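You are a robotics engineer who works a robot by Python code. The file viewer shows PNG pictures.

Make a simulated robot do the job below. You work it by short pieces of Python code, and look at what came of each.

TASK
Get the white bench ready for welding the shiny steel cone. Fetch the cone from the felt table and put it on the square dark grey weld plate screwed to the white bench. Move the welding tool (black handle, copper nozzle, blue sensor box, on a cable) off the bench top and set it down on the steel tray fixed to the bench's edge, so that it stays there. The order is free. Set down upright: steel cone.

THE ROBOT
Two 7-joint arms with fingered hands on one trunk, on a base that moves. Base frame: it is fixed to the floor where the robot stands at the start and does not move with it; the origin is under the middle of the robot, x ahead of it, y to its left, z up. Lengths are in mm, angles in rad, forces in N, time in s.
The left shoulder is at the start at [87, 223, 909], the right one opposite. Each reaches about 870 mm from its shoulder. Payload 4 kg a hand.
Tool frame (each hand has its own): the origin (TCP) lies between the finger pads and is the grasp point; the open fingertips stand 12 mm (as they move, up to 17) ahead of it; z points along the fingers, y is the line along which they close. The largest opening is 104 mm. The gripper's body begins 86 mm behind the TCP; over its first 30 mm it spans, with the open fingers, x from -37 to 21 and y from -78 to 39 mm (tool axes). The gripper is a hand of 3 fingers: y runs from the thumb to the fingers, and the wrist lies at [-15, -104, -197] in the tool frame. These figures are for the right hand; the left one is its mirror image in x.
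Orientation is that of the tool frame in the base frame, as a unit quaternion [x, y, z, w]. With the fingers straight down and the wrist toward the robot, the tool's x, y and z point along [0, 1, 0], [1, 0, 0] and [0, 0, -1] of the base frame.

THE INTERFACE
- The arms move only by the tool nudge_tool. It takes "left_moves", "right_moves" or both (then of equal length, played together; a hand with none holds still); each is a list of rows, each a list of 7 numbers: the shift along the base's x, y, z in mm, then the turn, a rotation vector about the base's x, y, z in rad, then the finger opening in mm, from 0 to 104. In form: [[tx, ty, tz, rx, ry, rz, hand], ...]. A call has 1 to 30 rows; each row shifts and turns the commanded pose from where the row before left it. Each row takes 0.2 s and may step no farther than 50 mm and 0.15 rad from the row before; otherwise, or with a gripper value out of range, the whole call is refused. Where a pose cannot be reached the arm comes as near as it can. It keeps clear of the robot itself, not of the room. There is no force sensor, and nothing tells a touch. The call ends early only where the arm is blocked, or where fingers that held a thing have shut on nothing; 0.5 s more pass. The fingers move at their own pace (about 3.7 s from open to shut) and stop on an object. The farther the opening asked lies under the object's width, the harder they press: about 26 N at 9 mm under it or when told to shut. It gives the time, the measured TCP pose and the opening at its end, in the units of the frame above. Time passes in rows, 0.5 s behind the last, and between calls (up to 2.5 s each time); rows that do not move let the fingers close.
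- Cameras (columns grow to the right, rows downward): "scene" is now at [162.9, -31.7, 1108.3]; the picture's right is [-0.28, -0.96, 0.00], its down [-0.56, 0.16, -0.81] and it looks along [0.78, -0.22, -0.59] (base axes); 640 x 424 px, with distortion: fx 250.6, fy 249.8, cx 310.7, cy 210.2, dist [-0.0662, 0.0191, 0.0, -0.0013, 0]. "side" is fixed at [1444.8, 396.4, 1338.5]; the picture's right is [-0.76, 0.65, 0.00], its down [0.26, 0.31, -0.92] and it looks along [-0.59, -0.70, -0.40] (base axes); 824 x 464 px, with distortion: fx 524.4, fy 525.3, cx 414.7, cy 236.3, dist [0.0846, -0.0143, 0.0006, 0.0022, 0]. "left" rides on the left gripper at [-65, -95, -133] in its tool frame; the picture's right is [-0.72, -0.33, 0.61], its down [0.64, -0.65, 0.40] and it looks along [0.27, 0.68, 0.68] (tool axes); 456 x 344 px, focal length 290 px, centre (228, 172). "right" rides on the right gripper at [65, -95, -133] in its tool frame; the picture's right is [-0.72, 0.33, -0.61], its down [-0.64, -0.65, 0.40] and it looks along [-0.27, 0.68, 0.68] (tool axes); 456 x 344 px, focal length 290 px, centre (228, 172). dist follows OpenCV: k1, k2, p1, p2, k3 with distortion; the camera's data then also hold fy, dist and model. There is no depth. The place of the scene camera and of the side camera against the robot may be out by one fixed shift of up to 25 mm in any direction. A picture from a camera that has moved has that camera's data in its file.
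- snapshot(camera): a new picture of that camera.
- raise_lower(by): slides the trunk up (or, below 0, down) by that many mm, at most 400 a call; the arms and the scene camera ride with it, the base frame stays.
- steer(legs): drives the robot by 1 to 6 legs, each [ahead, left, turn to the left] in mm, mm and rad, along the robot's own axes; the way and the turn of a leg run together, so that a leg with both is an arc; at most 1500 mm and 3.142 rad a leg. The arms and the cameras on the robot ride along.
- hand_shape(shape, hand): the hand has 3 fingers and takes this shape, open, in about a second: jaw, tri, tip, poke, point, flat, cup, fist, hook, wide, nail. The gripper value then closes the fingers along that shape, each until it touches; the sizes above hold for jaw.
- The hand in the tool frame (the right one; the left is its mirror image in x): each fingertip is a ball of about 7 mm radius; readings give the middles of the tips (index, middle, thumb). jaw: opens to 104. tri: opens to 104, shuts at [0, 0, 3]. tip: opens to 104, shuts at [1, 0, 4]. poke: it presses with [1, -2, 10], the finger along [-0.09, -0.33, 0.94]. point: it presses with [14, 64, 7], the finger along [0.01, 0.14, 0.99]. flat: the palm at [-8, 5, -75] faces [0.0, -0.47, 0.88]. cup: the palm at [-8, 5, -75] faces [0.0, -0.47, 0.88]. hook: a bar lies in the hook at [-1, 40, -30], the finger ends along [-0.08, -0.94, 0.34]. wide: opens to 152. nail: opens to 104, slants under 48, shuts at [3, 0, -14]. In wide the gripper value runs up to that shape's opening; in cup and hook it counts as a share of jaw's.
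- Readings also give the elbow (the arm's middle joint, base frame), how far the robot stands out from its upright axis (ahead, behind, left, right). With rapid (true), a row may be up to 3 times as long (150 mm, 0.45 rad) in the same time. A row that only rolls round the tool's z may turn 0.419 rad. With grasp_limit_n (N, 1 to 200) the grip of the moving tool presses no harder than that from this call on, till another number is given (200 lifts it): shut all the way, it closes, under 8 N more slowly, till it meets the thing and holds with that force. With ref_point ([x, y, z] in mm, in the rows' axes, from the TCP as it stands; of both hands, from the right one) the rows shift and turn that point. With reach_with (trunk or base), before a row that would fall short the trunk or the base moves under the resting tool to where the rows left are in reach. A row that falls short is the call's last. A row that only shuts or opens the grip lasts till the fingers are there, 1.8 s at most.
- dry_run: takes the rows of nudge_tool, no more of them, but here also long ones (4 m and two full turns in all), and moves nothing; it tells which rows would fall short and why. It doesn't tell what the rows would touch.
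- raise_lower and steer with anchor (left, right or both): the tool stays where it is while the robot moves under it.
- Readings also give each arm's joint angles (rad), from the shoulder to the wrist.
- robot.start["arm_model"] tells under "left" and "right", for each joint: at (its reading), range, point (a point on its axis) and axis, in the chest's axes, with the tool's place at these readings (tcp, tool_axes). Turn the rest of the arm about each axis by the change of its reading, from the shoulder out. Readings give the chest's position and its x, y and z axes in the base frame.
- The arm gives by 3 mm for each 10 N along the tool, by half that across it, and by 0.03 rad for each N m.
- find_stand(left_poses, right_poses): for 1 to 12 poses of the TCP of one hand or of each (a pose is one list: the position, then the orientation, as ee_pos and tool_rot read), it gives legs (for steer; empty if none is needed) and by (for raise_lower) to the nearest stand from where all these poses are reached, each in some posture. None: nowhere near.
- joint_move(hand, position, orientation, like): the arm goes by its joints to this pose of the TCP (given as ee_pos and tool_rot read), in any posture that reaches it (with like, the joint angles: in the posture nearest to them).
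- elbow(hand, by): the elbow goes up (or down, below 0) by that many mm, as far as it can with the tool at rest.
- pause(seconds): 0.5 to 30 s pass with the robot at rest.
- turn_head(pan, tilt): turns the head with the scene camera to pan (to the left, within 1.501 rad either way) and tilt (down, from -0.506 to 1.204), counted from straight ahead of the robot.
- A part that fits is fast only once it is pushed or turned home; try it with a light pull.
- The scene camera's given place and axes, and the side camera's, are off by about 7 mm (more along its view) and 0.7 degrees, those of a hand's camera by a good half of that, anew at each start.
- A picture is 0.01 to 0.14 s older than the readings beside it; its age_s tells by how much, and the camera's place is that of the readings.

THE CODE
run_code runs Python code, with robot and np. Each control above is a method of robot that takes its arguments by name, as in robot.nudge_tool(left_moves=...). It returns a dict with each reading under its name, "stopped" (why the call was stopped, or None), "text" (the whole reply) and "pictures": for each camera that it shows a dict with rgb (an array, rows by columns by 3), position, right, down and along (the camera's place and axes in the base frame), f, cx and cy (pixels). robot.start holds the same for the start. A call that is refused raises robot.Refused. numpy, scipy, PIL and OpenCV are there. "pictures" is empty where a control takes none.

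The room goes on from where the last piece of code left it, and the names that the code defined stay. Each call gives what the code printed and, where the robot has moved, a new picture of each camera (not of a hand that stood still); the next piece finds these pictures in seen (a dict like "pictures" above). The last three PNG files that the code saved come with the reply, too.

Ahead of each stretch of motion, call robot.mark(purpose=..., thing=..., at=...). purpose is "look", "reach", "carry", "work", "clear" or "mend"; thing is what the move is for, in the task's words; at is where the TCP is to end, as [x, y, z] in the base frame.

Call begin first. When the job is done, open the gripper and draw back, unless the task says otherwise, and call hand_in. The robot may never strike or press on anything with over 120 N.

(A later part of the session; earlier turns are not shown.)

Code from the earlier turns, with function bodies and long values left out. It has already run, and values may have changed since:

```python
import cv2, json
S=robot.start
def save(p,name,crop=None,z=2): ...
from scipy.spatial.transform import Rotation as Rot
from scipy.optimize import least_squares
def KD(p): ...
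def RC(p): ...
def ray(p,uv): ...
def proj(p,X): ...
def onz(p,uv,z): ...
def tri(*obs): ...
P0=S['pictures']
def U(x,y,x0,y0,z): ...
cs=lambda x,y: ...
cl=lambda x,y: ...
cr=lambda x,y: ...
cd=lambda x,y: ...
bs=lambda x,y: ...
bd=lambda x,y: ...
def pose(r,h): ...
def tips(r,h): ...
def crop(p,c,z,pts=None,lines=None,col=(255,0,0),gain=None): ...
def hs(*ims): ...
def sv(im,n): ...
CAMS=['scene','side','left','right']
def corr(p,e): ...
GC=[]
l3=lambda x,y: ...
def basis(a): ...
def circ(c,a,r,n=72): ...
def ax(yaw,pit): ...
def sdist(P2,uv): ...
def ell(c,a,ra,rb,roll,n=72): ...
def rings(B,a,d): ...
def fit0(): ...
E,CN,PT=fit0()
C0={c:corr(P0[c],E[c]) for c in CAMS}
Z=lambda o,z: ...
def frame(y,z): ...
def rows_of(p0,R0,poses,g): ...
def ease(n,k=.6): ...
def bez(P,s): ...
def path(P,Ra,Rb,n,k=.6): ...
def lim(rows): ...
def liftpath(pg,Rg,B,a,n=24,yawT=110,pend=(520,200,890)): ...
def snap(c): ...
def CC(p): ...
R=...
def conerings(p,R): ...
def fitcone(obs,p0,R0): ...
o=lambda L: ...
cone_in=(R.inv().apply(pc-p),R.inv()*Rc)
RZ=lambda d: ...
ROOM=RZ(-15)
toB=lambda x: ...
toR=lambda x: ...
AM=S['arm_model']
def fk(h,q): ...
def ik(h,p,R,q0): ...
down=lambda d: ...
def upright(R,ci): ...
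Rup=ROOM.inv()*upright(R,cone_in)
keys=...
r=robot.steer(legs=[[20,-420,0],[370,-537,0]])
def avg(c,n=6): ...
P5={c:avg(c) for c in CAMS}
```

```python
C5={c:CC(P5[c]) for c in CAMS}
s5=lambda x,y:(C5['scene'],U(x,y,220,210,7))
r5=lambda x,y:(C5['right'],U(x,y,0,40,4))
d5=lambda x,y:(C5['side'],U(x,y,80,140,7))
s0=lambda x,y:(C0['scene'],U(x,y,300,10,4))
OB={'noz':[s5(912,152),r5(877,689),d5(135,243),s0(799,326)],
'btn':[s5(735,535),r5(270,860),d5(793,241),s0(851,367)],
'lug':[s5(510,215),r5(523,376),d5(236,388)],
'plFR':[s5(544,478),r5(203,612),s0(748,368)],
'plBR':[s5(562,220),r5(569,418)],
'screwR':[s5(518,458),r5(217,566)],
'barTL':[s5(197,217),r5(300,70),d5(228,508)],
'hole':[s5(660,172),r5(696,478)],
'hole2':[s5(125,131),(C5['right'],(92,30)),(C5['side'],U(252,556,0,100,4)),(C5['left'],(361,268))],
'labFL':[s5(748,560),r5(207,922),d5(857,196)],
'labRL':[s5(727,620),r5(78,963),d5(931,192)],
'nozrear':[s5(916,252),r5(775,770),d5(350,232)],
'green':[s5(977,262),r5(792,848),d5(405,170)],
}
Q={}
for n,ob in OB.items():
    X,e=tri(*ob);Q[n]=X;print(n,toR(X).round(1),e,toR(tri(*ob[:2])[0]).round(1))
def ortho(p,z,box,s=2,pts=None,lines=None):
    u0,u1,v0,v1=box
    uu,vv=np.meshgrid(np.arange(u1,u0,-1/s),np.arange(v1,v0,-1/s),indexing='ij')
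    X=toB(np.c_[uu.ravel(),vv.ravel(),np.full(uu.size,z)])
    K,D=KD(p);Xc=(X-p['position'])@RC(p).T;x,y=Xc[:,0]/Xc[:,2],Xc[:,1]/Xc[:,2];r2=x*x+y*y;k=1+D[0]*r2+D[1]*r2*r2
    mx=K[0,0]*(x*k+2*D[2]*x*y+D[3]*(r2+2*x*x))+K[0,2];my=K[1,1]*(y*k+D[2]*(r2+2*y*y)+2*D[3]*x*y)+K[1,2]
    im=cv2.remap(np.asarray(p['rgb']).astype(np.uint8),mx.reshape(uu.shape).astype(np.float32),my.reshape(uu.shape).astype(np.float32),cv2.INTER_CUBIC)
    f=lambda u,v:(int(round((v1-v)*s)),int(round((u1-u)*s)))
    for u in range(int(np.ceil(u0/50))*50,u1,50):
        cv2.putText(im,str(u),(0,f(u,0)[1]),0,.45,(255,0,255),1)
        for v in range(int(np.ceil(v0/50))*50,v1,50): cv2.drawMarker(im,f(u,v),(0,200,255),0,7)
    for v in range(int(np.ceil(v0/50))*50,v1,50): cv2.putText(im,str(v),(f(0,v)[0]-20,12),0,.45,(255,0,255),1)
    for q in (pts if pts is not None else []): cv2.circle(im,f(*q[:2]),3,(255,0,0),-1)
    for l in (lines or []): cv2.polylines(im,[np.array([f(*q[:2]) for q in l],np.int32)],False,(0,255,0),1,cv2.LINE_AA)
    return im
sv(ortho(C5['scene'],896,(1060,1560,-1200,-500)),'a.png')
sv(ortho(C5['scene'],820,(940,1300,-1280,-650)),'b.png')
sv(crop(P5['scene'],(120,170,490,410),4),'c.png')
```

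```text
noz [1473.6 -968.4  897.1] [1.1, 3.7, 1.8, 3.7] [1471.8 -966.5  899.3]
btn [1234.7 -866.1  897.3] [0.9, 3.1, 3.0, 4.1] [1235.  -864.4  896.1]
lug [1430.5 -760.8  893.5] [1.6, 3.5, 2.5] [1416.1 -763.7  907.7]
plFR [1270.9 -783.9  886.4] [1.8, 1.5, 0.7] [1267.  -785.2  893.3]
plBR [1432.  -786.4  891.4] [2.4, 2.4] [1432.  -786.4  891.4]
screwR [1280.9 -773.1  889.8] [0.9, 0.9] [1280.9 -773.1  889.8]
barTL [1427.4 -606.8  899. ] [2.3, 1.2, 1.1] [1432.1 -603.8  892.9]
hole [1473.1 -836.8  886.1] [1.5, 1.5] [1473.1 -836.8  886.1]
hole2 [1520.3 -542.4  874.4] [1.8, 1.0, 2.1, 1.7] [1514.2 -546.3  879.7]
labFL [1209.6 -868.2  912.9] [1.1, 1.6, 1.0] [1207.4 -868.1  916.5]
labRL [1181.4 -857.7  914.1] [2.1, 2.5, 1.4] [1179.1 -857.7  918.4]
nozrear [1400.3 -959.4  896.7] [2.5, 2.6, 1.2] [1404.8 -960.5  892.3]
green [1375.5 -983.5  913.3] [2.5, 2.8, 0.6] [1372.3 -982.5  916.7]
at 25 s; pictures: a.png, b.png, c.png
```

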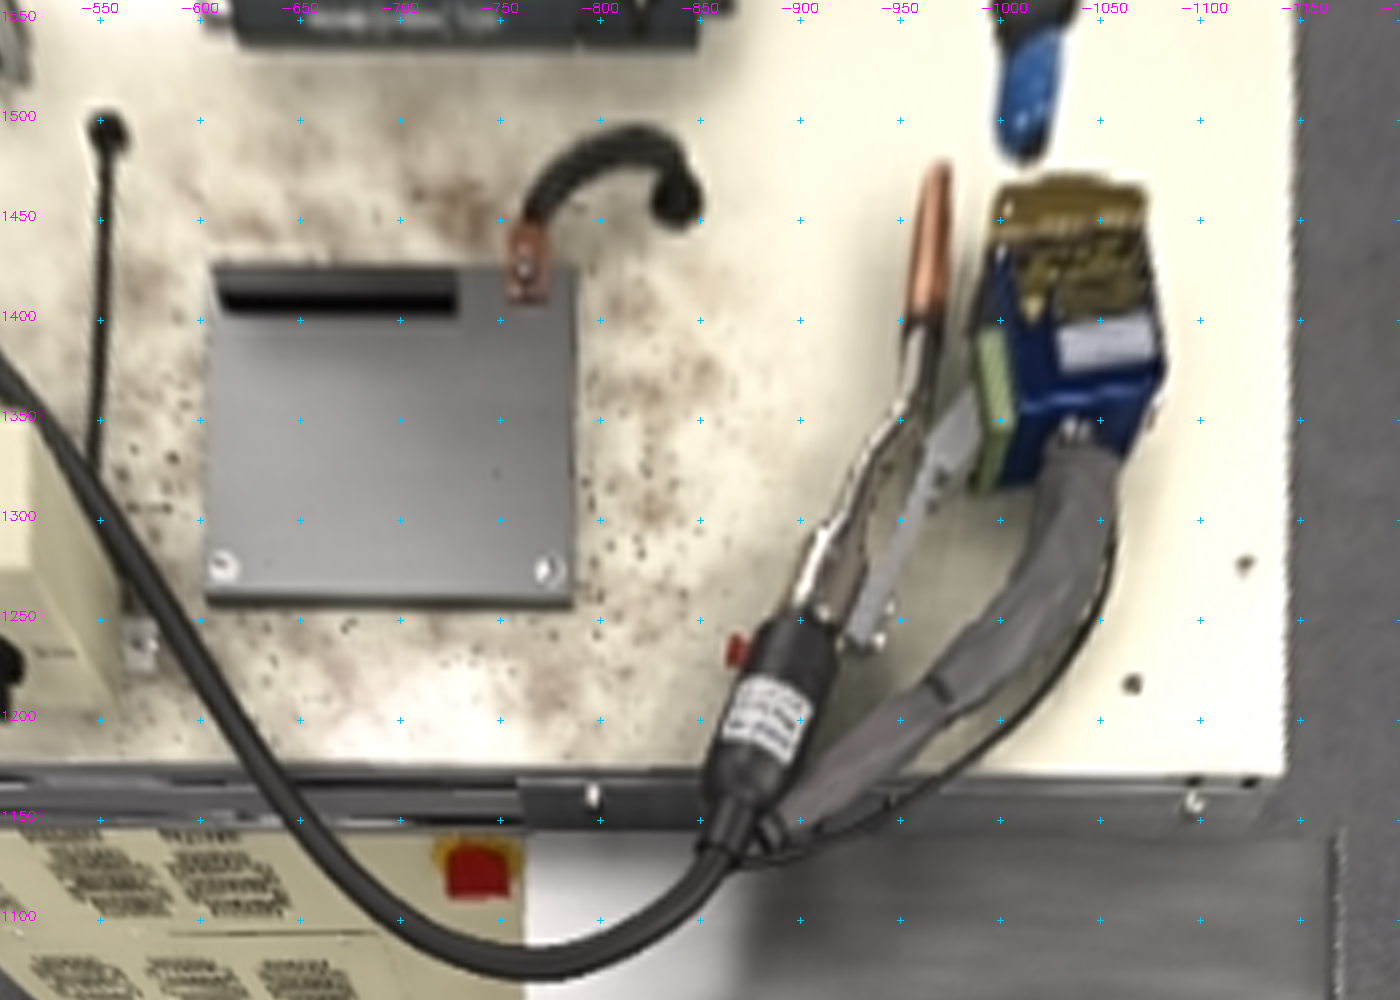

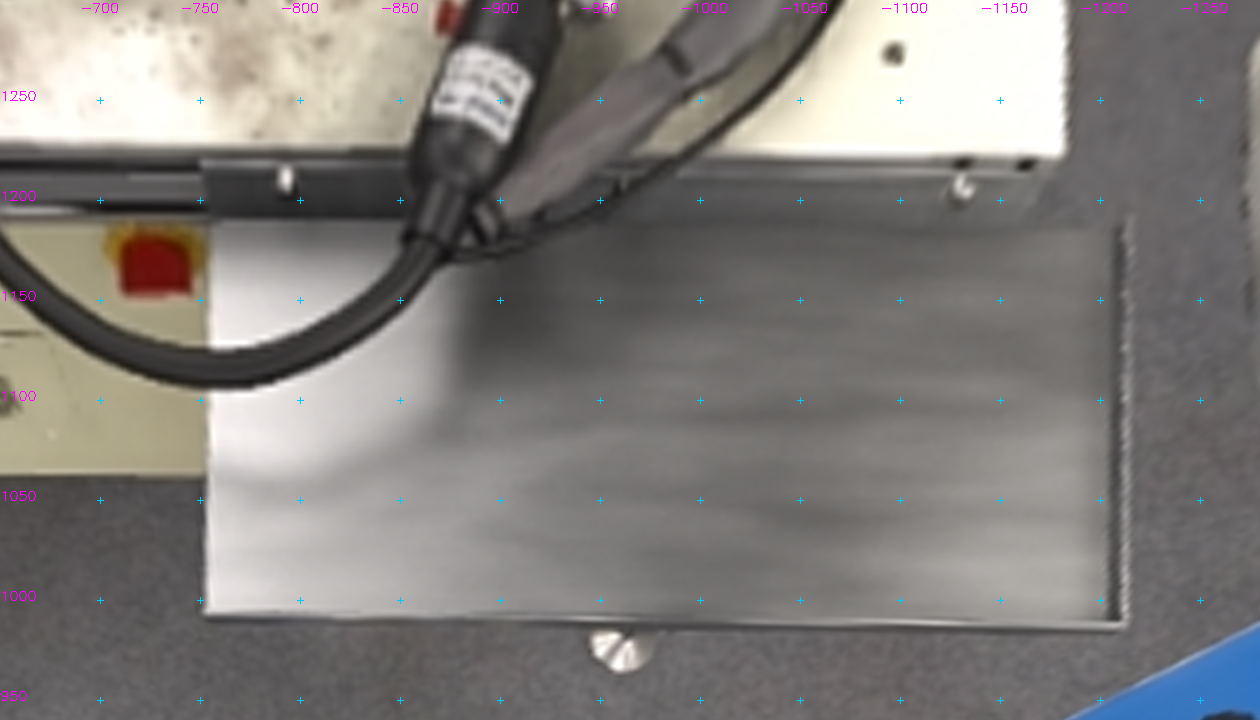

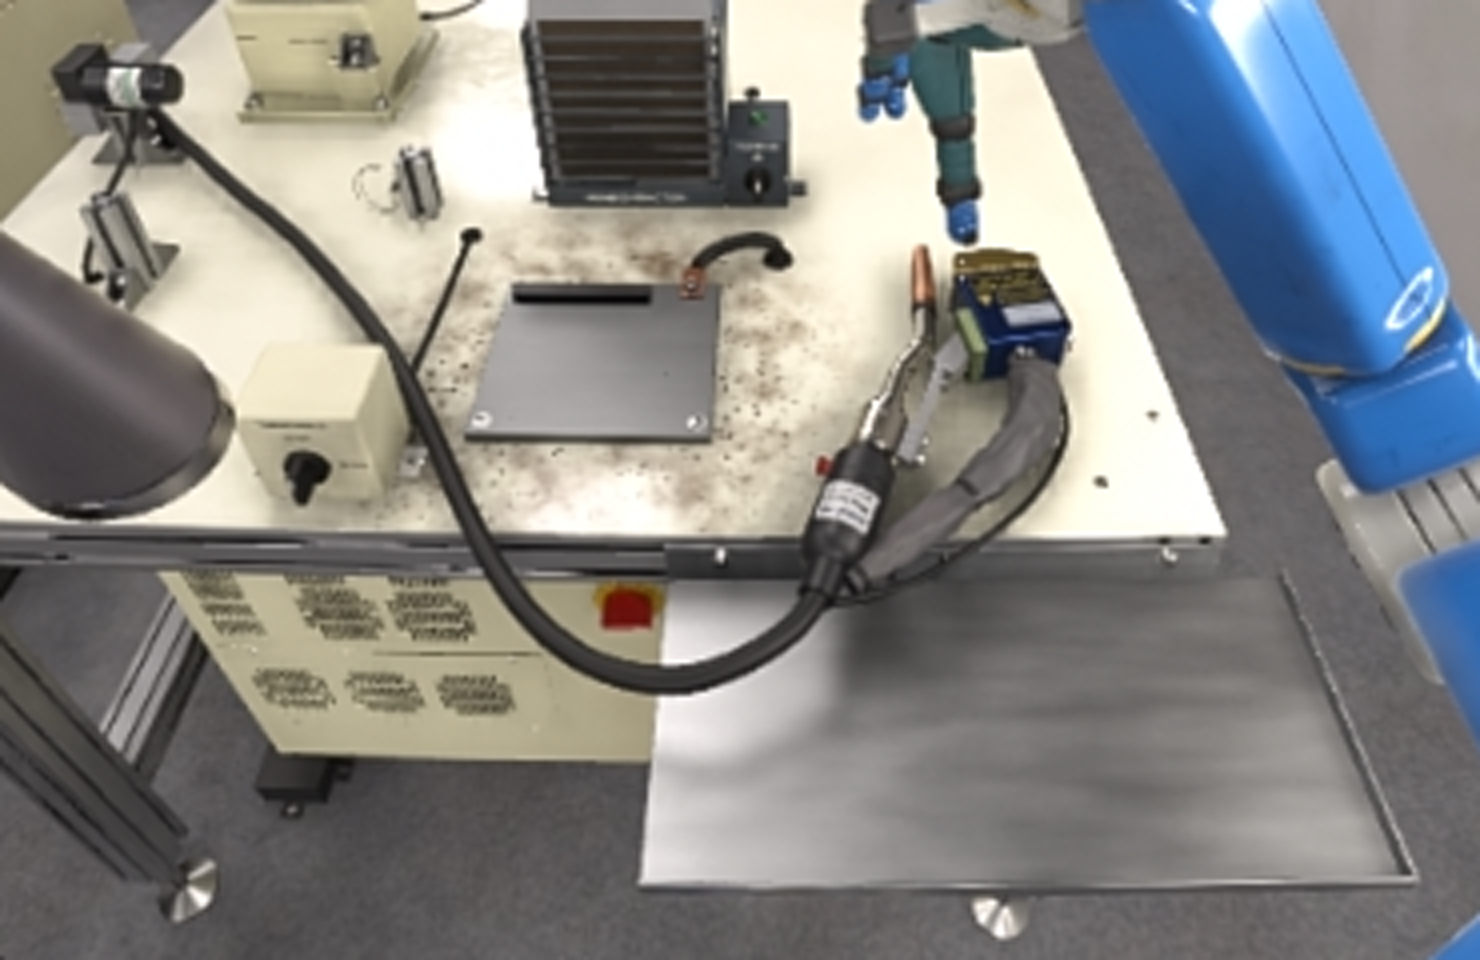

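```python
p,R=pose(r,'right')
Rt=ROOM*down(70);pp=toB([1283,-925,965])
ps=path([p,pp+[0,0,90],pp],R,Rt,9)
rows=rows_of(p,R,ps,np.linspace(100,74,9));print(lim(rows))
more=[(toB([1283,-925,892]),Rt),(toB([1283,-925,940]),Rt),(toB([1200,-960,940]),ROOM*down(35)),(toB([1130,-990,930]),ROOM*down(2)),(toB([1130,-990,838]),ROOM*down(2)),(toB([1130,-990,980]),ROOM*down(2))]
d=robot.dry_run(right_moves=rows_of(p,R,ps+more,74))['text'];print(d)
if d.startswith('every row'):
    robot.mark(purpose="reach",thing="welding tool",at=toB([1283,-925,895]).tolist())
    r=robot.nudge_tool(right_moves=rows);print(r['text'])
    P6={c:avg(c,4) for c in CAMS};S6=r;C6={c:CC(P6[c]) for c in CAMS}
    T=tips(r,'right')
    sv(crop(C6['right'],(0,0,456,344),3,np.vstack([T,list(Q.values())])),'a.png')
    sv(crop(C6['side'],(80,110,300,210),7,T),'b.png')
    sv(crop(C6['scene'],(280,210,420,350),7,T),'c.png')
```

```text
(9, np.float64(32.1), np.float64(0.137))
every row is in reach
right fingertips at the last pose, as now bent (base frame): [[891.0, -1257.0, 978.0], [889.0, -1274.0, 977.0], [776.0, -1237.0, 979.0]]
t: 27.2
left_ee_pos: [903.2, -749.4, 1271.3]
left_tool_rot: [0.284, 0.851, -0.143, 0.419]
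left_grip_width: 35.8
left_shape: jaw
left_fingertips: [[-6.0, 24.9, 3.7], [10.7, 27.1, 2.7], [0.0, -26.2, 3.0]]
left_joint angles: [0.789, 1.26, -0.291, 2.513, 0.803, -1.689, 2.337]
left_elbow: [618.1, -446.7, 1253.5]
right_ee_pos: [999.7, -1226.5, 965.1]
right_tool_rot: [0.3, 0.954, 0.0, -0.001]
right_grip_width: 72.0
right_shape: jaw
right_fingertips: [[6.4, 39.8, 5.1], [-11.4, 42.9, 3.1], [-0.7, -40.2, 4.5]]
right_joint angles: [0.515, 0.742, -0.187, 1.47, 1.236, -1.36, -0.703]
right_elbow: [641.1, -1373.3, 1092.8]
right joints allow a turn about the tool's z of: [4.189, -2.094]
trunk travel left (down, up): [-695.0, 245.0]
robot x, y, heading: [387.6, -955.2, 0.012]
stands out: [669.0, 330.0, 574.0, 496.0]
chest position: [389.8, -955.4, 1279.1]
chest axes: [[0.9999, 0.0117, -0.003], [-0.0117, 0.9999, -0.0002], [0.003, 0.0002, 1.0]]
head pan, tilt: [-0.279, 0.625]
at 27 s; pictures: scene, right, side, a.png, b.png, c.png
```

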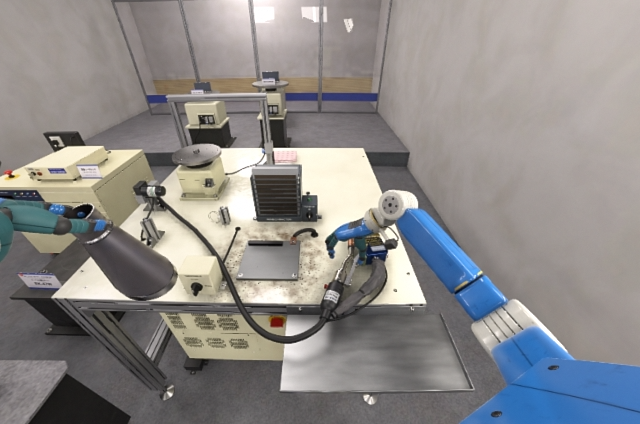

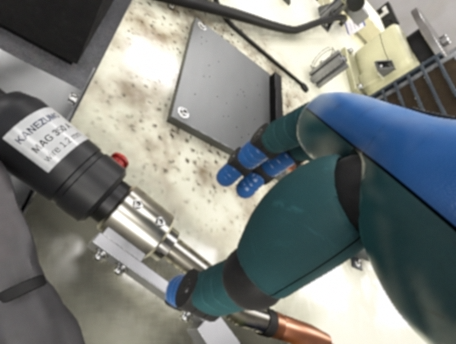

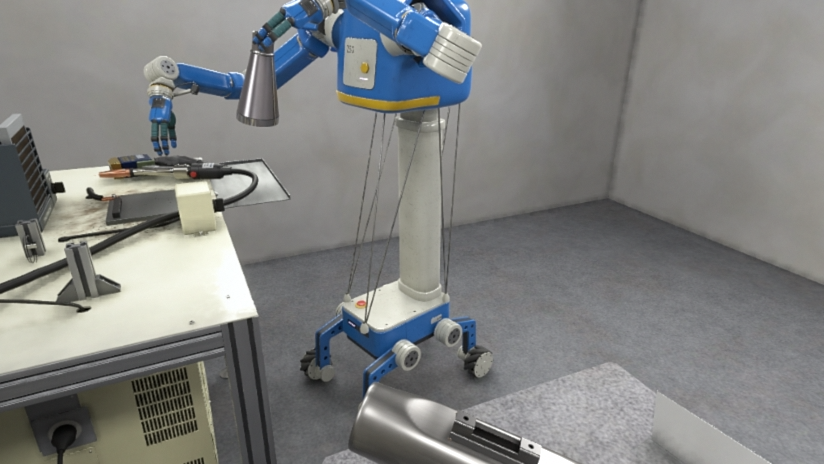

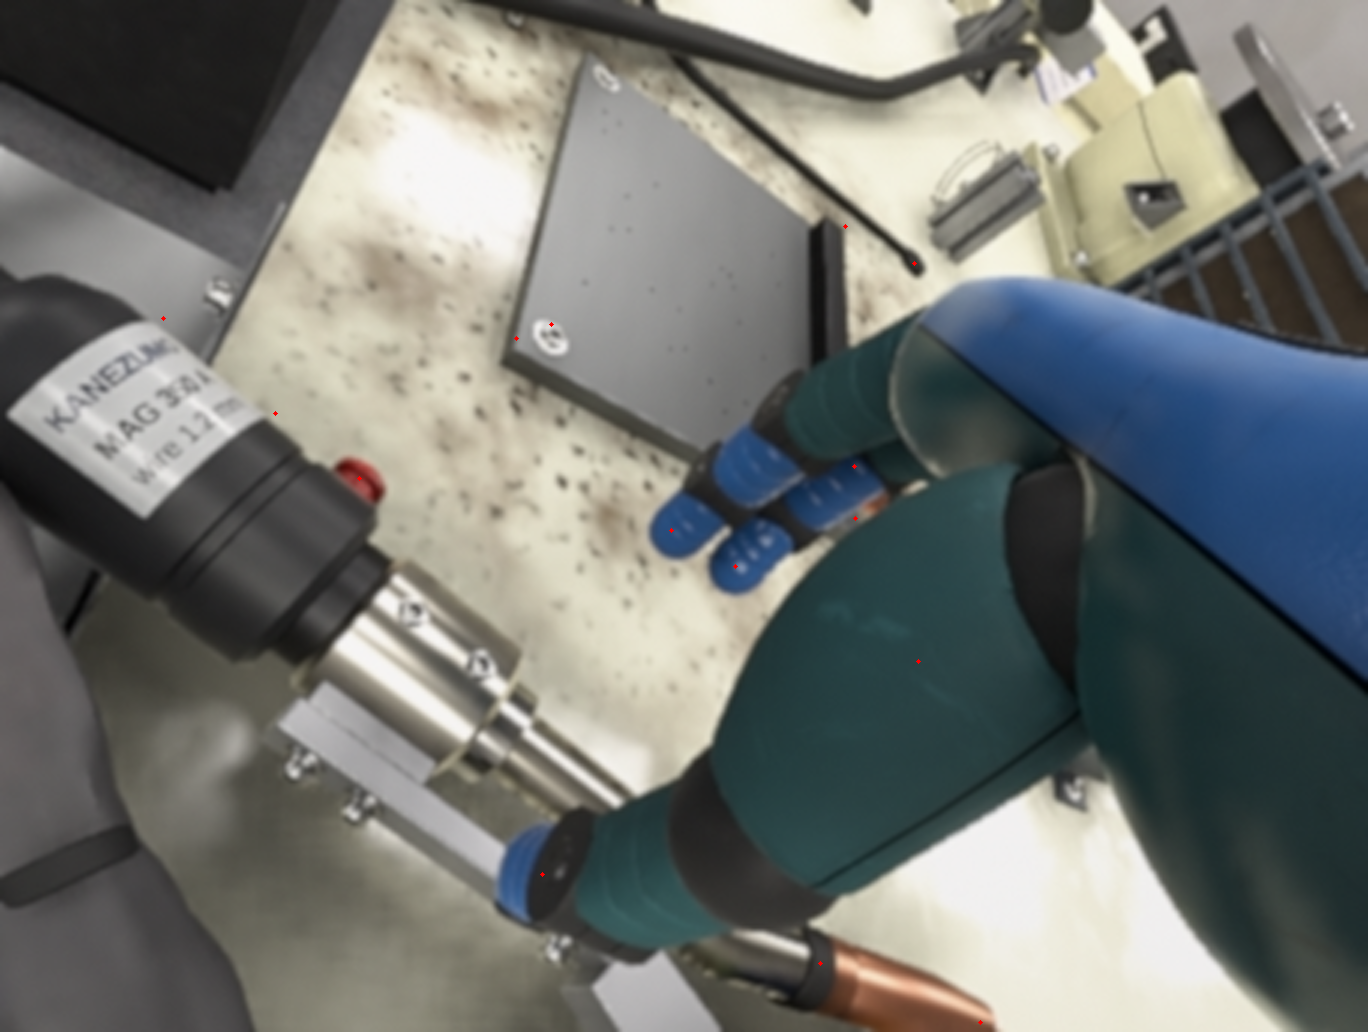

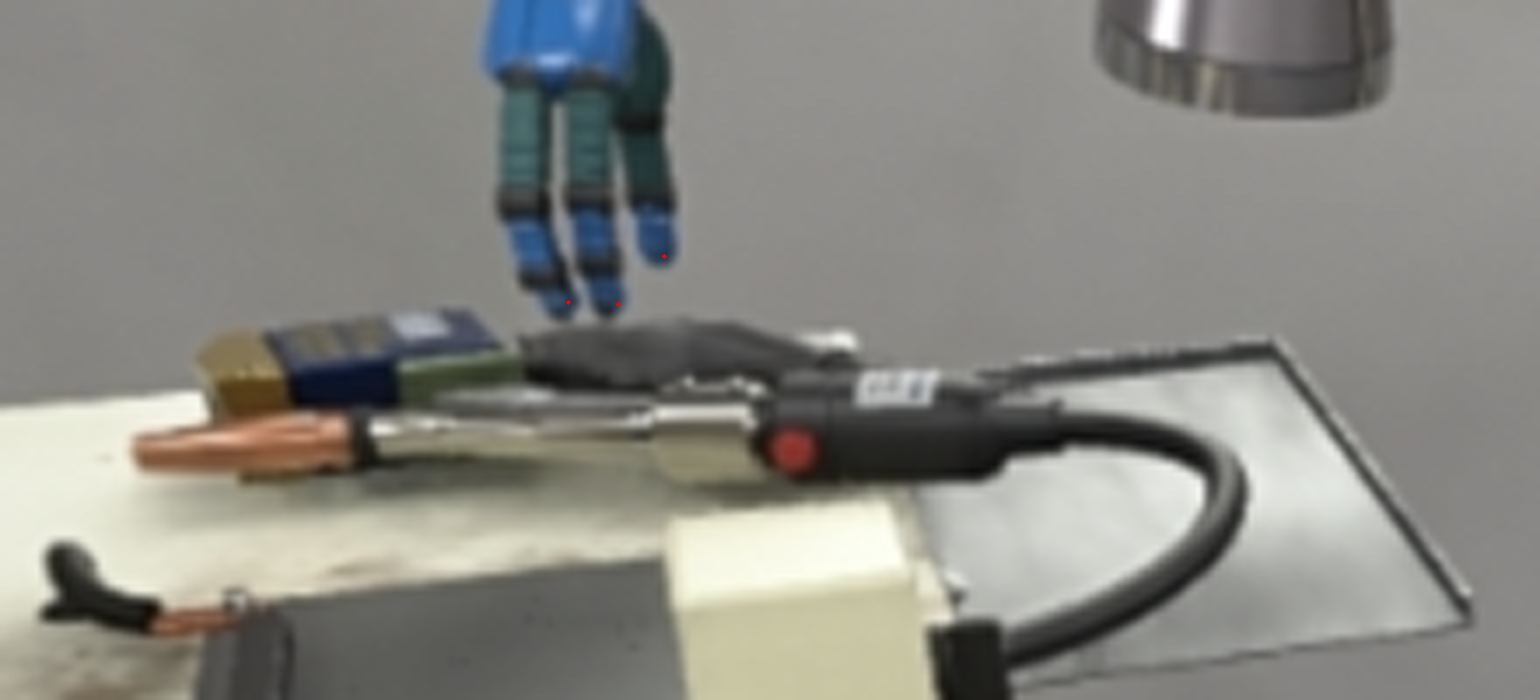

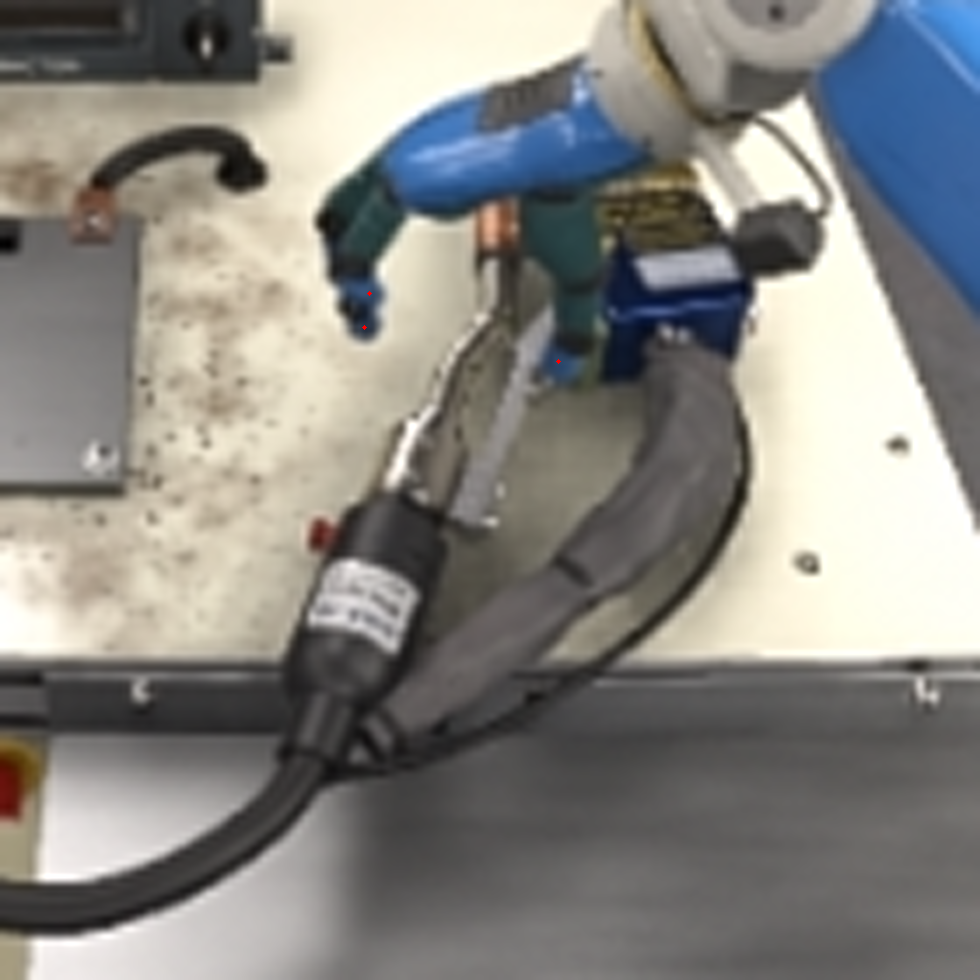

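```python
def pk(P,x0,y0,z): return lambda x,y:(P,U(x,y,x0,y0,z))
s5,r5,d5,s0=pk(P5['scene'],220,210,7),pk(P5['right'],0,40,4),pk(P5['side'],80,140,7),pk(P0['scene'],300,10,4)
r6,d6,s6=pk(P6['right'],0,0,3),pk(P6['side'],80,110,7),pk(P6['scene'],280,210,7)
s5b=pk(P5['scene'],120,170,4)
T6=tips(S6,'right');GC2=list(GC)
for X,u in zip(T6,[(607,302),(560,299),(656,250)]): GC2.append((*d6(*u),X,.8))
for X,u in zip(T6,[(365,323),(369,292),(563,367)]): GC2.append((*s6(*u),X,.8))
for X,u in zip(T6,[(676,532),(736,568)]): GC2.append((*r6(*u),X,1.5))
TIE2={'noz':[s5(912,152),r5(877,689),d5(135,243),s0(799,326)],
'btn':[s5(733,535),r5(268,858),d5(793,241),s0(851,367),r6(360,482)],
'plFR':[s5(544,478),r5(203,612),s0(748,368),r6(512,345)],
'plFRb':[s5(543,494),r6(501,362),s0(748,378)],
'plFL':[s5(113,478),r6(589,56)],
'plBR':[s5(562,220),r5(569,418)],
'screwR':[s5(518,458),r5(217,566),r6(550,336)],'screwL':[s5(141,455),r6(606,77)],
'barTL':[s5(197,217),r5(300,70),d5(228,508),r6(843,227)],
'hole2':[s5(125,131),(P5['right'],(92,30)),(P5['side'],U(252,556,0,100,4)),(P5['left'],(361,268)),r6(914,264)],
'cs1':[r6(411,612),r5(410,919),d5(735,174)],'cs2':[r6(481,663),r5(474,896),d5(687,177)],
'brRO':[r6(277,722),r5(408,1030)],'spR':[r6(325,682),r5(400,980)],'spF':[r6(436,765),r5(498,948)],
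'b1':[r6(300,766),r5(434,1027),s5(908,524)],'b2':[r6(359,810),r5(482,1008),s5(918,493)],'b3':[r6(556,950),r5(636,937)],
'labFR':[r6(143,520),r5(243,1050)],'labRR':[r6(7,412),r5(110,1103)],'brW':[r6(593,987),r5(670,940)],
'trscrew':[r6(219,296),s5(560,692),d5(952,380)],'trscrew2':[s5(1346,690),s0(1090,424)],
'trayNL':[s5b(641,883),d5(1472,385),s0(880,502)],'trayNR':[s5b(1416,877),d5(1275,128)],'trayBR':[s5b(1286,570),s0(1160,445)],'trayBL':[s5b(668,580),s0(762,453)],
'benchR':[s5b(1225,535),s0(1130,404),d5(855,123)],'bcorner':[s0(76,390),bd(1030,857),(P5['scene'],(53,297.5))]}
def fit2():
    names=list(TIE2)
    x0=np.r_[np.concatenate([E[c] for c in CAMS]),np.concatenate([tri(*[(CC(p),u) for p,u in TIE2[n]])[0] for n in names])]
    def res(x,v=False):
        E2={c:x[6*i:6*i+6] for i,c in enumerate(CAMS)};cache={}
        def C(p):
            if id(p) not in cache: cache[id(p)]=corr(p,E2[p['name']])
            return cache[id(p)]
        r=[]
        for c in CAMS:
            s=(7,0.007) if c in('scene','side') else (2.5,0.006)
            r+=[(E2[c]-E[c])[:3]/s[0],(E2[c]-E[c])[3:]/s[1]]
        for p,uv,X,s in GC2: r.append((proj(C(p),X)[0]-uv)/s)
        for i,n in enumerate(names):
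            e=[(proj(C(p),x[24+3*i:27+3*i])[0]-uv)/0.7 for p,uv in TIE2[n]];r+=e
            if v: print(n,toR(x[24+3*i:27+3*i]).round(1),np.linalg.norm(e,axis=1).round(1))
        return np.concatenate(r)
    xs=np.r_[np.tile([1,1,1,.002,.002,.002],4),np.ones(len(x0)-24)]
    s=least_squares(res,x0,x_scale=xs,loss='soft_l1',f_scale=1.5,max_nfev=40);rr=res(s.x,True);x=s.x
    print(rr[:24+2*len(GC2)].round(1))
    return {c:x[6*i:6*i+6] for i,c in enumerate(CAMS)},{n:x[24+3*i:27+3*i] for i,n in enumerate(names)}
E1=E;E2,Q=fit2();print(E2);E=E2
C5={c:CC(P5[c]) for c in CAMS};C6={c:CC(P6[c]) for c in CAMS}
zc=Q['btn'][2]
sv(hs(ortho(C6['right'],zc,(1180,1400,-1010,-840),4),ortho(C5['right'],zc,(1180,1400,-1010,-840),4)),'a.png')
```

```text
noz [1474.  -966.   896.6] [0.8 0.8 0.9 1.1]
btn [1237.  -864.6  894.3] [0.3 1.7 0.9 1.1 0.6]
plFR [1272.8 -783.9  882.4] [1.1 0.  1.2 0.4]
plFRb [1273.5 -784.6  873. ] [0.4 0.2 0.2]
plFL [1277.2 -595.   879.9] [0.2 0.1]
plBR [1440.1 -784.7  883.5] [0.8 0.4]
screwR [1284.9 -772.7  883.8] [0.2 0.3 0.3]
screwL [1286.4 -606.1  882.9] [0.2 0.1]
barTL [1427.8 -608.4  897.8] [1.7 1.9 0.3 0.6]
hole2 [1521.  -543.6  873.6] [0.6 0.8 0.4 0.3 0.3]
cs1 [1251.8 -904.9  915.5] [0.5 1.1 0.3]
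cs2 [1270.3 -911.8  916.5] [0.6 1.1 0.8]
brRO [1234.9 -931.9  901.1] [0.1 0.1]
spR [1243.1 -919.1  896.6] [0.3 0.5]
spF [1271.  -932.3  901.5] [0.2 0.3]
b1 [1243.6 -937.7  893.8] [0.4 0.6 0.8]
b2 [1258.3 -944.   894.5] [0.6 1.  0.5]
b3 [1313.1 -965.3  894.5] [0.2 0.4]
labFR [1196.7 -903.3  911.9] [0.7 1.6]
labRR [1168.4 -891.3  911.5] [0.4 0.8]
brW [1317.5 -973.   905.6] [0.4 0.8]
trscrew [1188.9 -794.9  850.7] [0.4 1.1 0.3]
trscrew2 [ 1186.8 -1115.9   852.8] [0.1 0.2]
trayNL [ 990.3 -753.9  832.1] [0.8 0.5 1.4]
trayNR [  986.5 -1204.9   832.4] [0.3 0.5]
trayBR [ 1186.1 -1208.4   830.6] [0.2 0.3]
trayBL [1184.3 -757.6  825.2] [1.6 3.3]
benchR [ 1190.5 -1152.6   870.7] [0.3 0.5 0.1]
bcorner [1202.2  -55.1  869.2] [2.3 0.6 1.2]
[ 0.5  0.   0.1 -0.   0.8  0.  -0.8 -0.1 -0.1  0.1 -0.6  0.2 -0.3 -0.3 -0.3  0.2 -0.5  0.  -0.2 -0.2  1.1  0.3 -0.5  0.5 -0.8  0.4  0.   0.5  1.  -0.7 -0.
 -0.1 -0.1  0.1 -0.3 -0.3 -0.1  0.1  0.4  0.  -0.6 -0.1  0.4  0.2  0.1 -1.1 -0.3  0.2 -0.1  0.1 -0.3 -0.5  0.6  0.1 -0.2  0.4  1.1 -0.4  0.4 -0.3  0.5  0.1
 -0.   0.7  0.2  0.2 -0.7 -0.9 -1.1 -0.3 -0.  -0.1]
{'scene': array([18.657, -4.274, -7.706,  0.   ,  0.008,  0.   ]), 'side': array([ 3.235, -9.916,  4.058, -0.003,  0.   , -0.002]), 'left': array([-4.652, -1.712,  6.864,  0.003,  0.004, -0.007]), 'right': array([ 3.594,  0.839,  3.864,  0.005, -0.004,  0.007])}
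at 27 s; pictures: a.png
```

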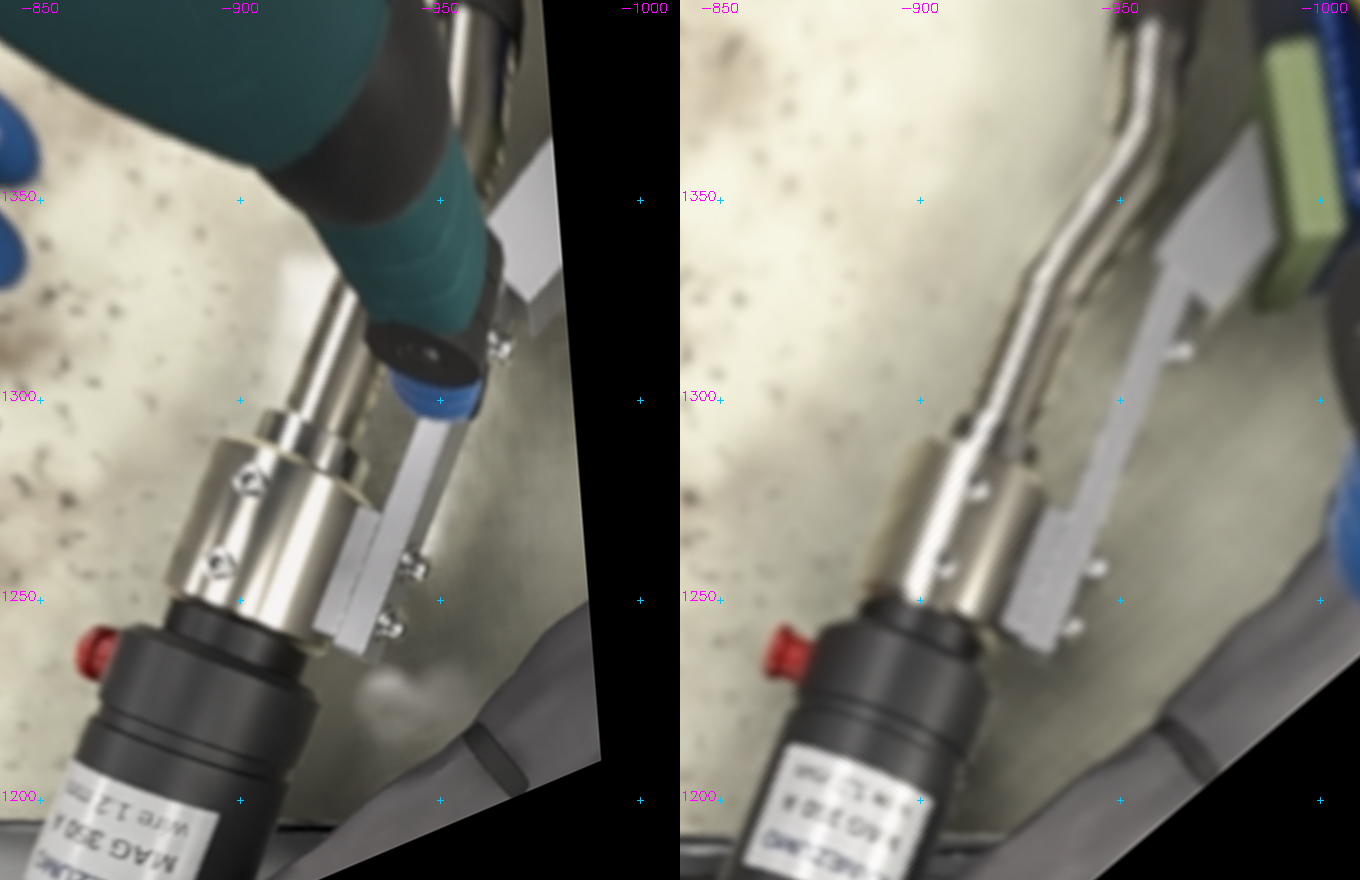

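```python
cc=np.array([1261,-908.4,894.5]);hs_=np.radians(-21)
es=np.array([np.cos(hs_),np.sin(hs_),0]);ew=np.array([es[1],-es[0],0]);up=np.array([0,0,1.])
TP=lambda s,w,z=0:cc+es*s+ew*w+up*z
tl=np.radians(9)
Rtg=ROOM*frame(-ew*np.cos(tl)+up*np.sin(tl),-up*np.cos(tl)-ew*np.sin(tl))
ptg=toB(TP(42,11.8,-2.3))
p,R=pose(r,'right')
ps=path([p,ptg+[0,0,45],ptg+[0,0,25],ptg],R,Rtg,6)
rows=rows_of(p,R,ps,[70,67,64,64,64,60])+[[0,0,0,0,0,0,0]];print(lim(rows))
robot.mark(purpose="reach",thing="welding tool",at=ptg.tolist())
r=robot.nudge_tool(right_moves=rows);print(r['text'])
def look(n=3):
    P={c:avg(c,n) for c in CAMS};return P,{c:CC(P[c]) for c in CAMS}
P7,C7=look();S7=r;T=tips(r,'right');print(toR(T))
TK=np.array([Q[n] for n in ['noz','btn','cs1','cs2','brRO','b1','b2','b3','labFR','labRR','brW']])
def show(C,pts,lines=None):
    sv(crop(C['right'],(0,0,456,344),3,pts,lines),'a.png')
    sv(crop(C['side'],(80,110,320,230),6,pts,lines),'b.png')
    sv(crop(C['scene'],(220,210,490,410),5,pts,lines),'c.png')
show(C7,np.vstack([T,TK]))
```

```text
(7, np.float64(15.5), np.float64(0.034))
t: 30.5
left_ee_pos: [904.1, -749.7, 1271.0]
left_tool_rot: [0.284, 0.851, -0.143, 0.419]
left_grip_width: 35.8
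left_shape: jaw
left_fingertips: [[-6.0, 24.9, 3.7], [10.7, 27.1, 2.7], [0.0, -26.2, 3.0]]
left_joint angles: [0.789, 1.262, -0.29, 2.513, 0.803, -1.689, 2.337]
left_elbow: [618.1, -446.7, 1253.5]
right_ee_pos: [1010.3, -1237.8, 888.3]
right_tool_rot: [0.306, 0.949, 0.075, 0.023]
right_grip_width: 32.5
right_shape: jaw
right_fingertips: [[6.4, 24.5, 4.2], [-10.8, 25.3, 3.5], [0.1, -24.2, 3.3]]
right_joint angles: [0.422, 0.649, -0.127, 1.283, 1.323, -1.176, -0.988]
right_elbow: [619.2, -1354.6, 1061.7]
right joints allow a turn about the tool's z of: [3.84, -1.222]
trunk travel left (down, up): [-695.0, 245.0]
robot x, y, heading: [387.6, -955.2, 0.012]
stands out: [672.0, 329.0, 574.0, 478.0]
chest position: [389.8, -956.6, 1280.2]
chest axes: [[0.9999, 0.0117, -0.0039], [-0.0117, 0.9999, 0.0001], [0.0039, 0.0, 1.0]]
head pan, tilt: [-0.279, 0.625]
[[1299.054 -908.626  887.997]
 [1315.383 -914.08   888.775]
 [1287.854 -955.969  881.257]]
at 31 s; pictures: scene, right, side, a.png, b.png, c.png
```

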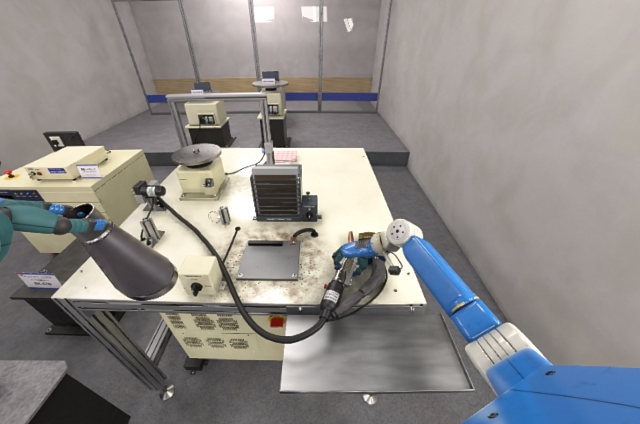

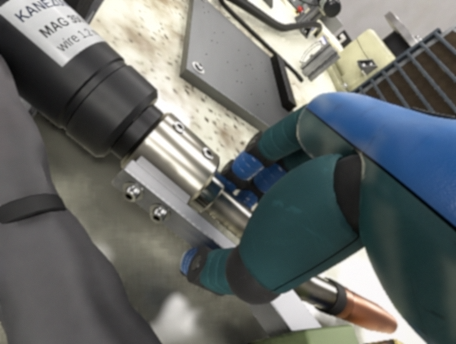

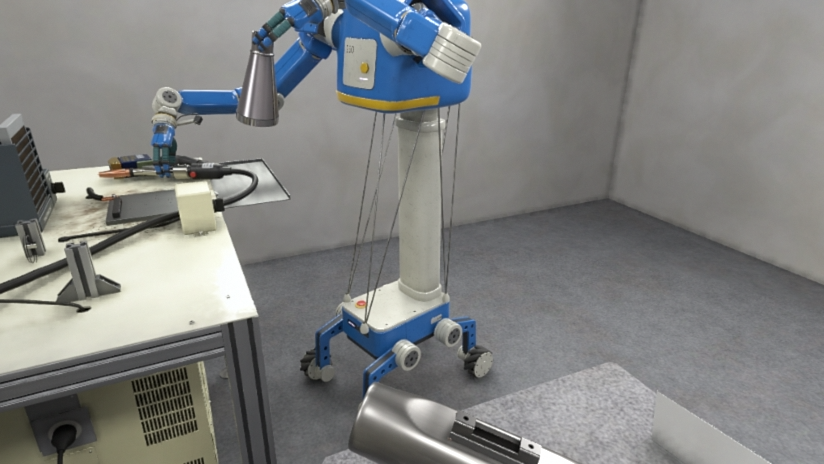

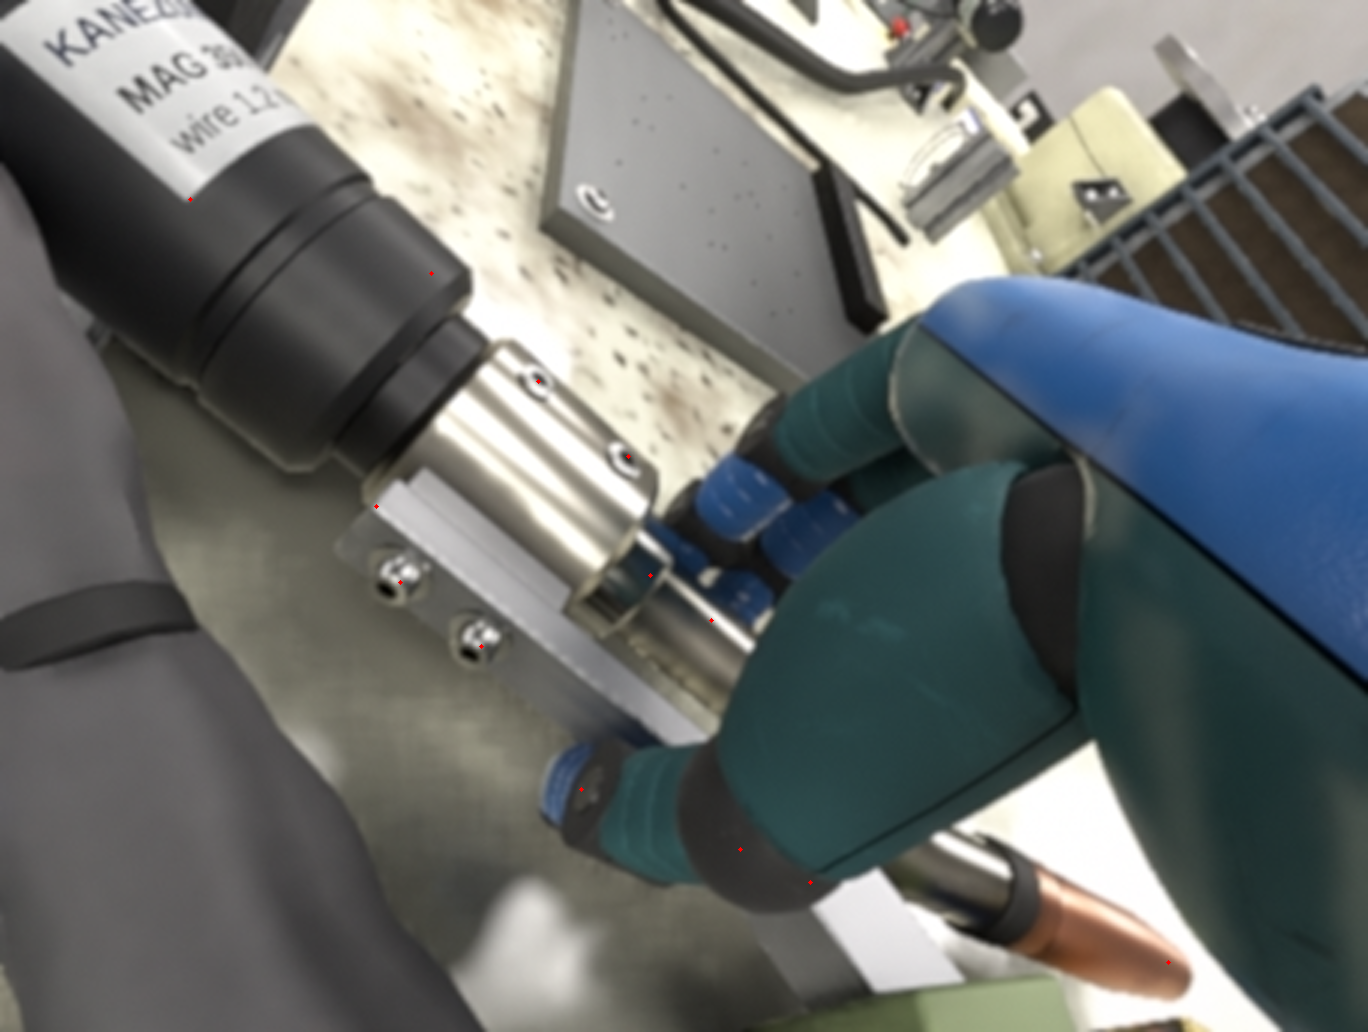

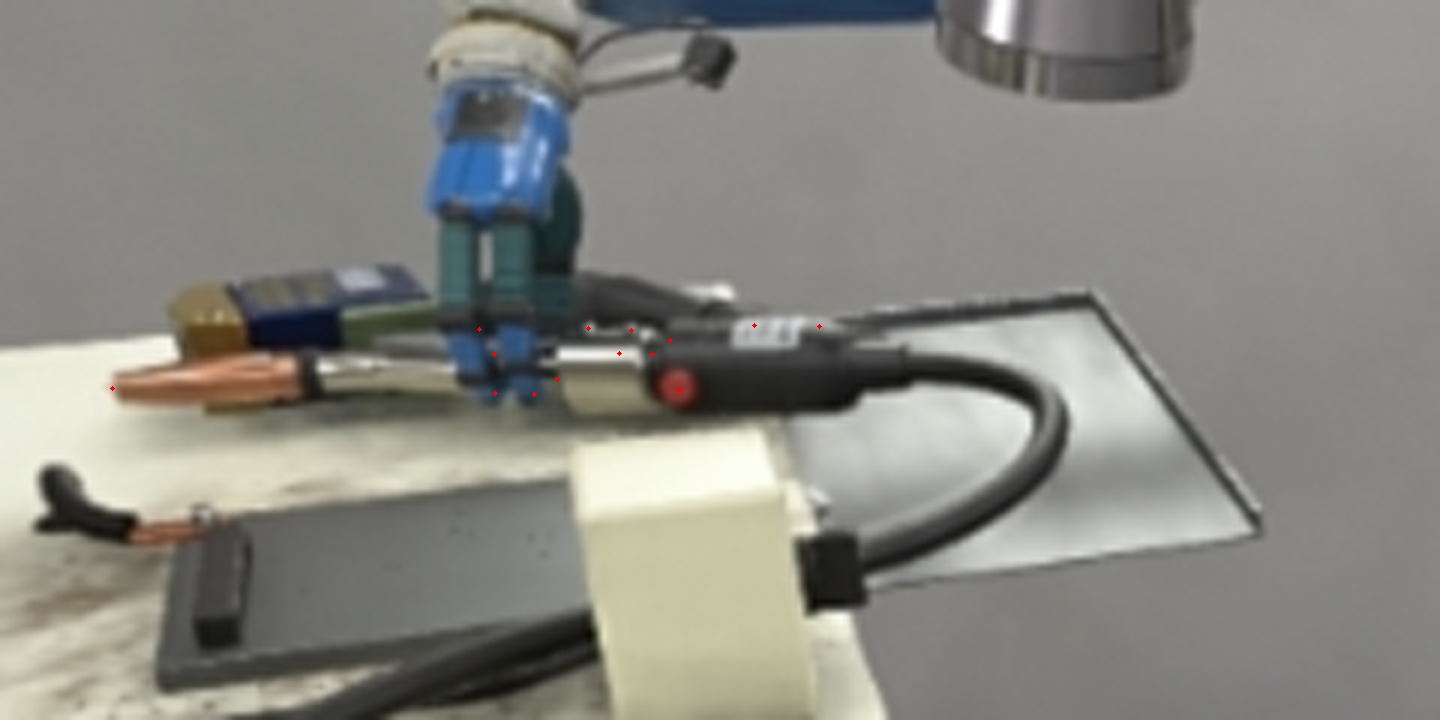

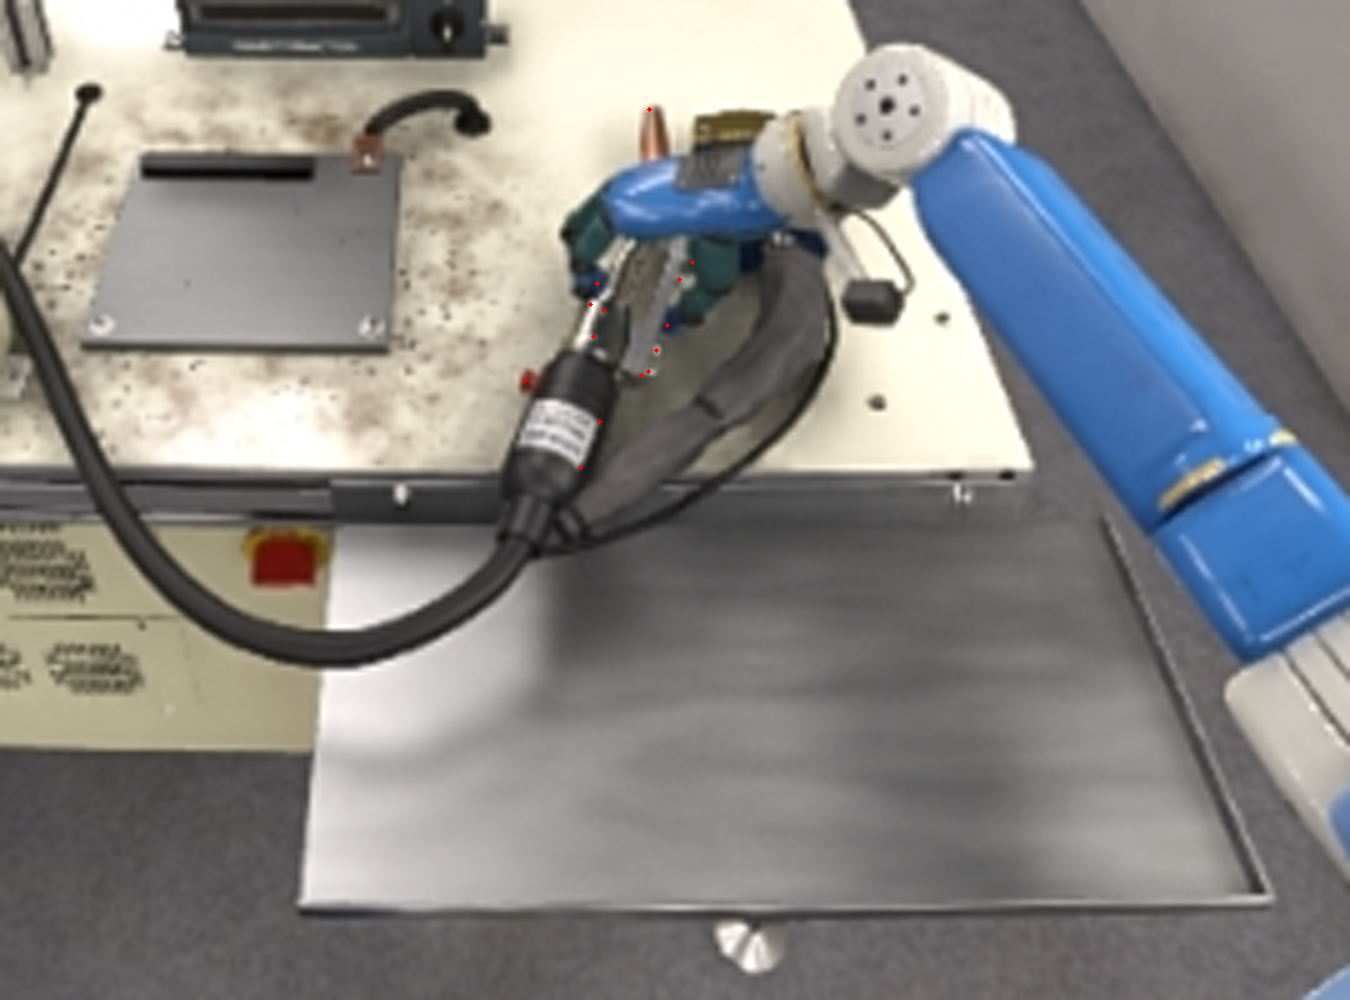

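```python
robot.mark(purpose="carry",thing="welding tool",at=toB([1125,-995,842]).tolist())
r=robot.nudge_tool(right_moves=[[0,0,d,0,0,0,0] for d in (5,8,9,9,7)]);print(r['text'])
P8,C8=look();S8=r;T=tips(r,'right')
p7,R7=pose(S7,'right');TKl=R7.inv().apply(TK-p7)
p,R=pose(r,'right');print((ROOM.inv()*R*R7.inv()*ROOM).as_rotvec()@np.c_[es,ew,up])
show(C8,np.vstack([T,p+R.apply(TKl)]))
```

```text
t: 32.0
left_ee_pos: [903.9, -751.5, 1270.1]
left_tool_rot: [0.284, 0.851, -0.143, 0.418]
left_grip_width: 35.8
left_shape: jaw
left_fingertips: [[-6.0, 24.9, 3.7], [10.7, 27.1, 2.7], [0.0, -26.2, 3.0]]
left_joint angles: [0.789, 1.262, -0.288, 2.517, 0.805, -1.691, 2.339]
left_elbow: [620.6, -451.3, 1253.3]
right_ee_pos: [1011.7, -1240.7, 928.3]
right_tool_rot: [0.31, 0.948, 0.07, 0.021]
right_grip_width: 25.9
right_shape: jaw
right_fingertips: [[6.8, 19.8, 2.9], [-9.7, 14.0, 0.9], [0.5, -18.3, 2.1]]
right_joint angles: [0.435, 0.695, -0.113, 1.379, 1.316, -1.227, -0.883]
right_elbow: [619.9, -1366.2, 1070.2]
right joints allow a turn about the tool's z of: [4.189, -1.571]
trunk travel left (down, up): [-695.0, 245.0]
robot x, y, heading: [387.6, -955.1, 0.012]
stands out: [669.0, 330.0, 572.0, 489.0]
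chest position: [391.6, -957.8, 1278.8]
chest axes: [[0.9999, 0.0117, -0.0056], [-0.0117, 0.9999, 0.0012], [0.0057, -0.0011, 1.0]]
head pan, tilt: [-0.279, 0.625]
[-0.011 -0.001 -0.008]
at 32 s; pictures: scene, right, side, a.png, b.png, c.png
```

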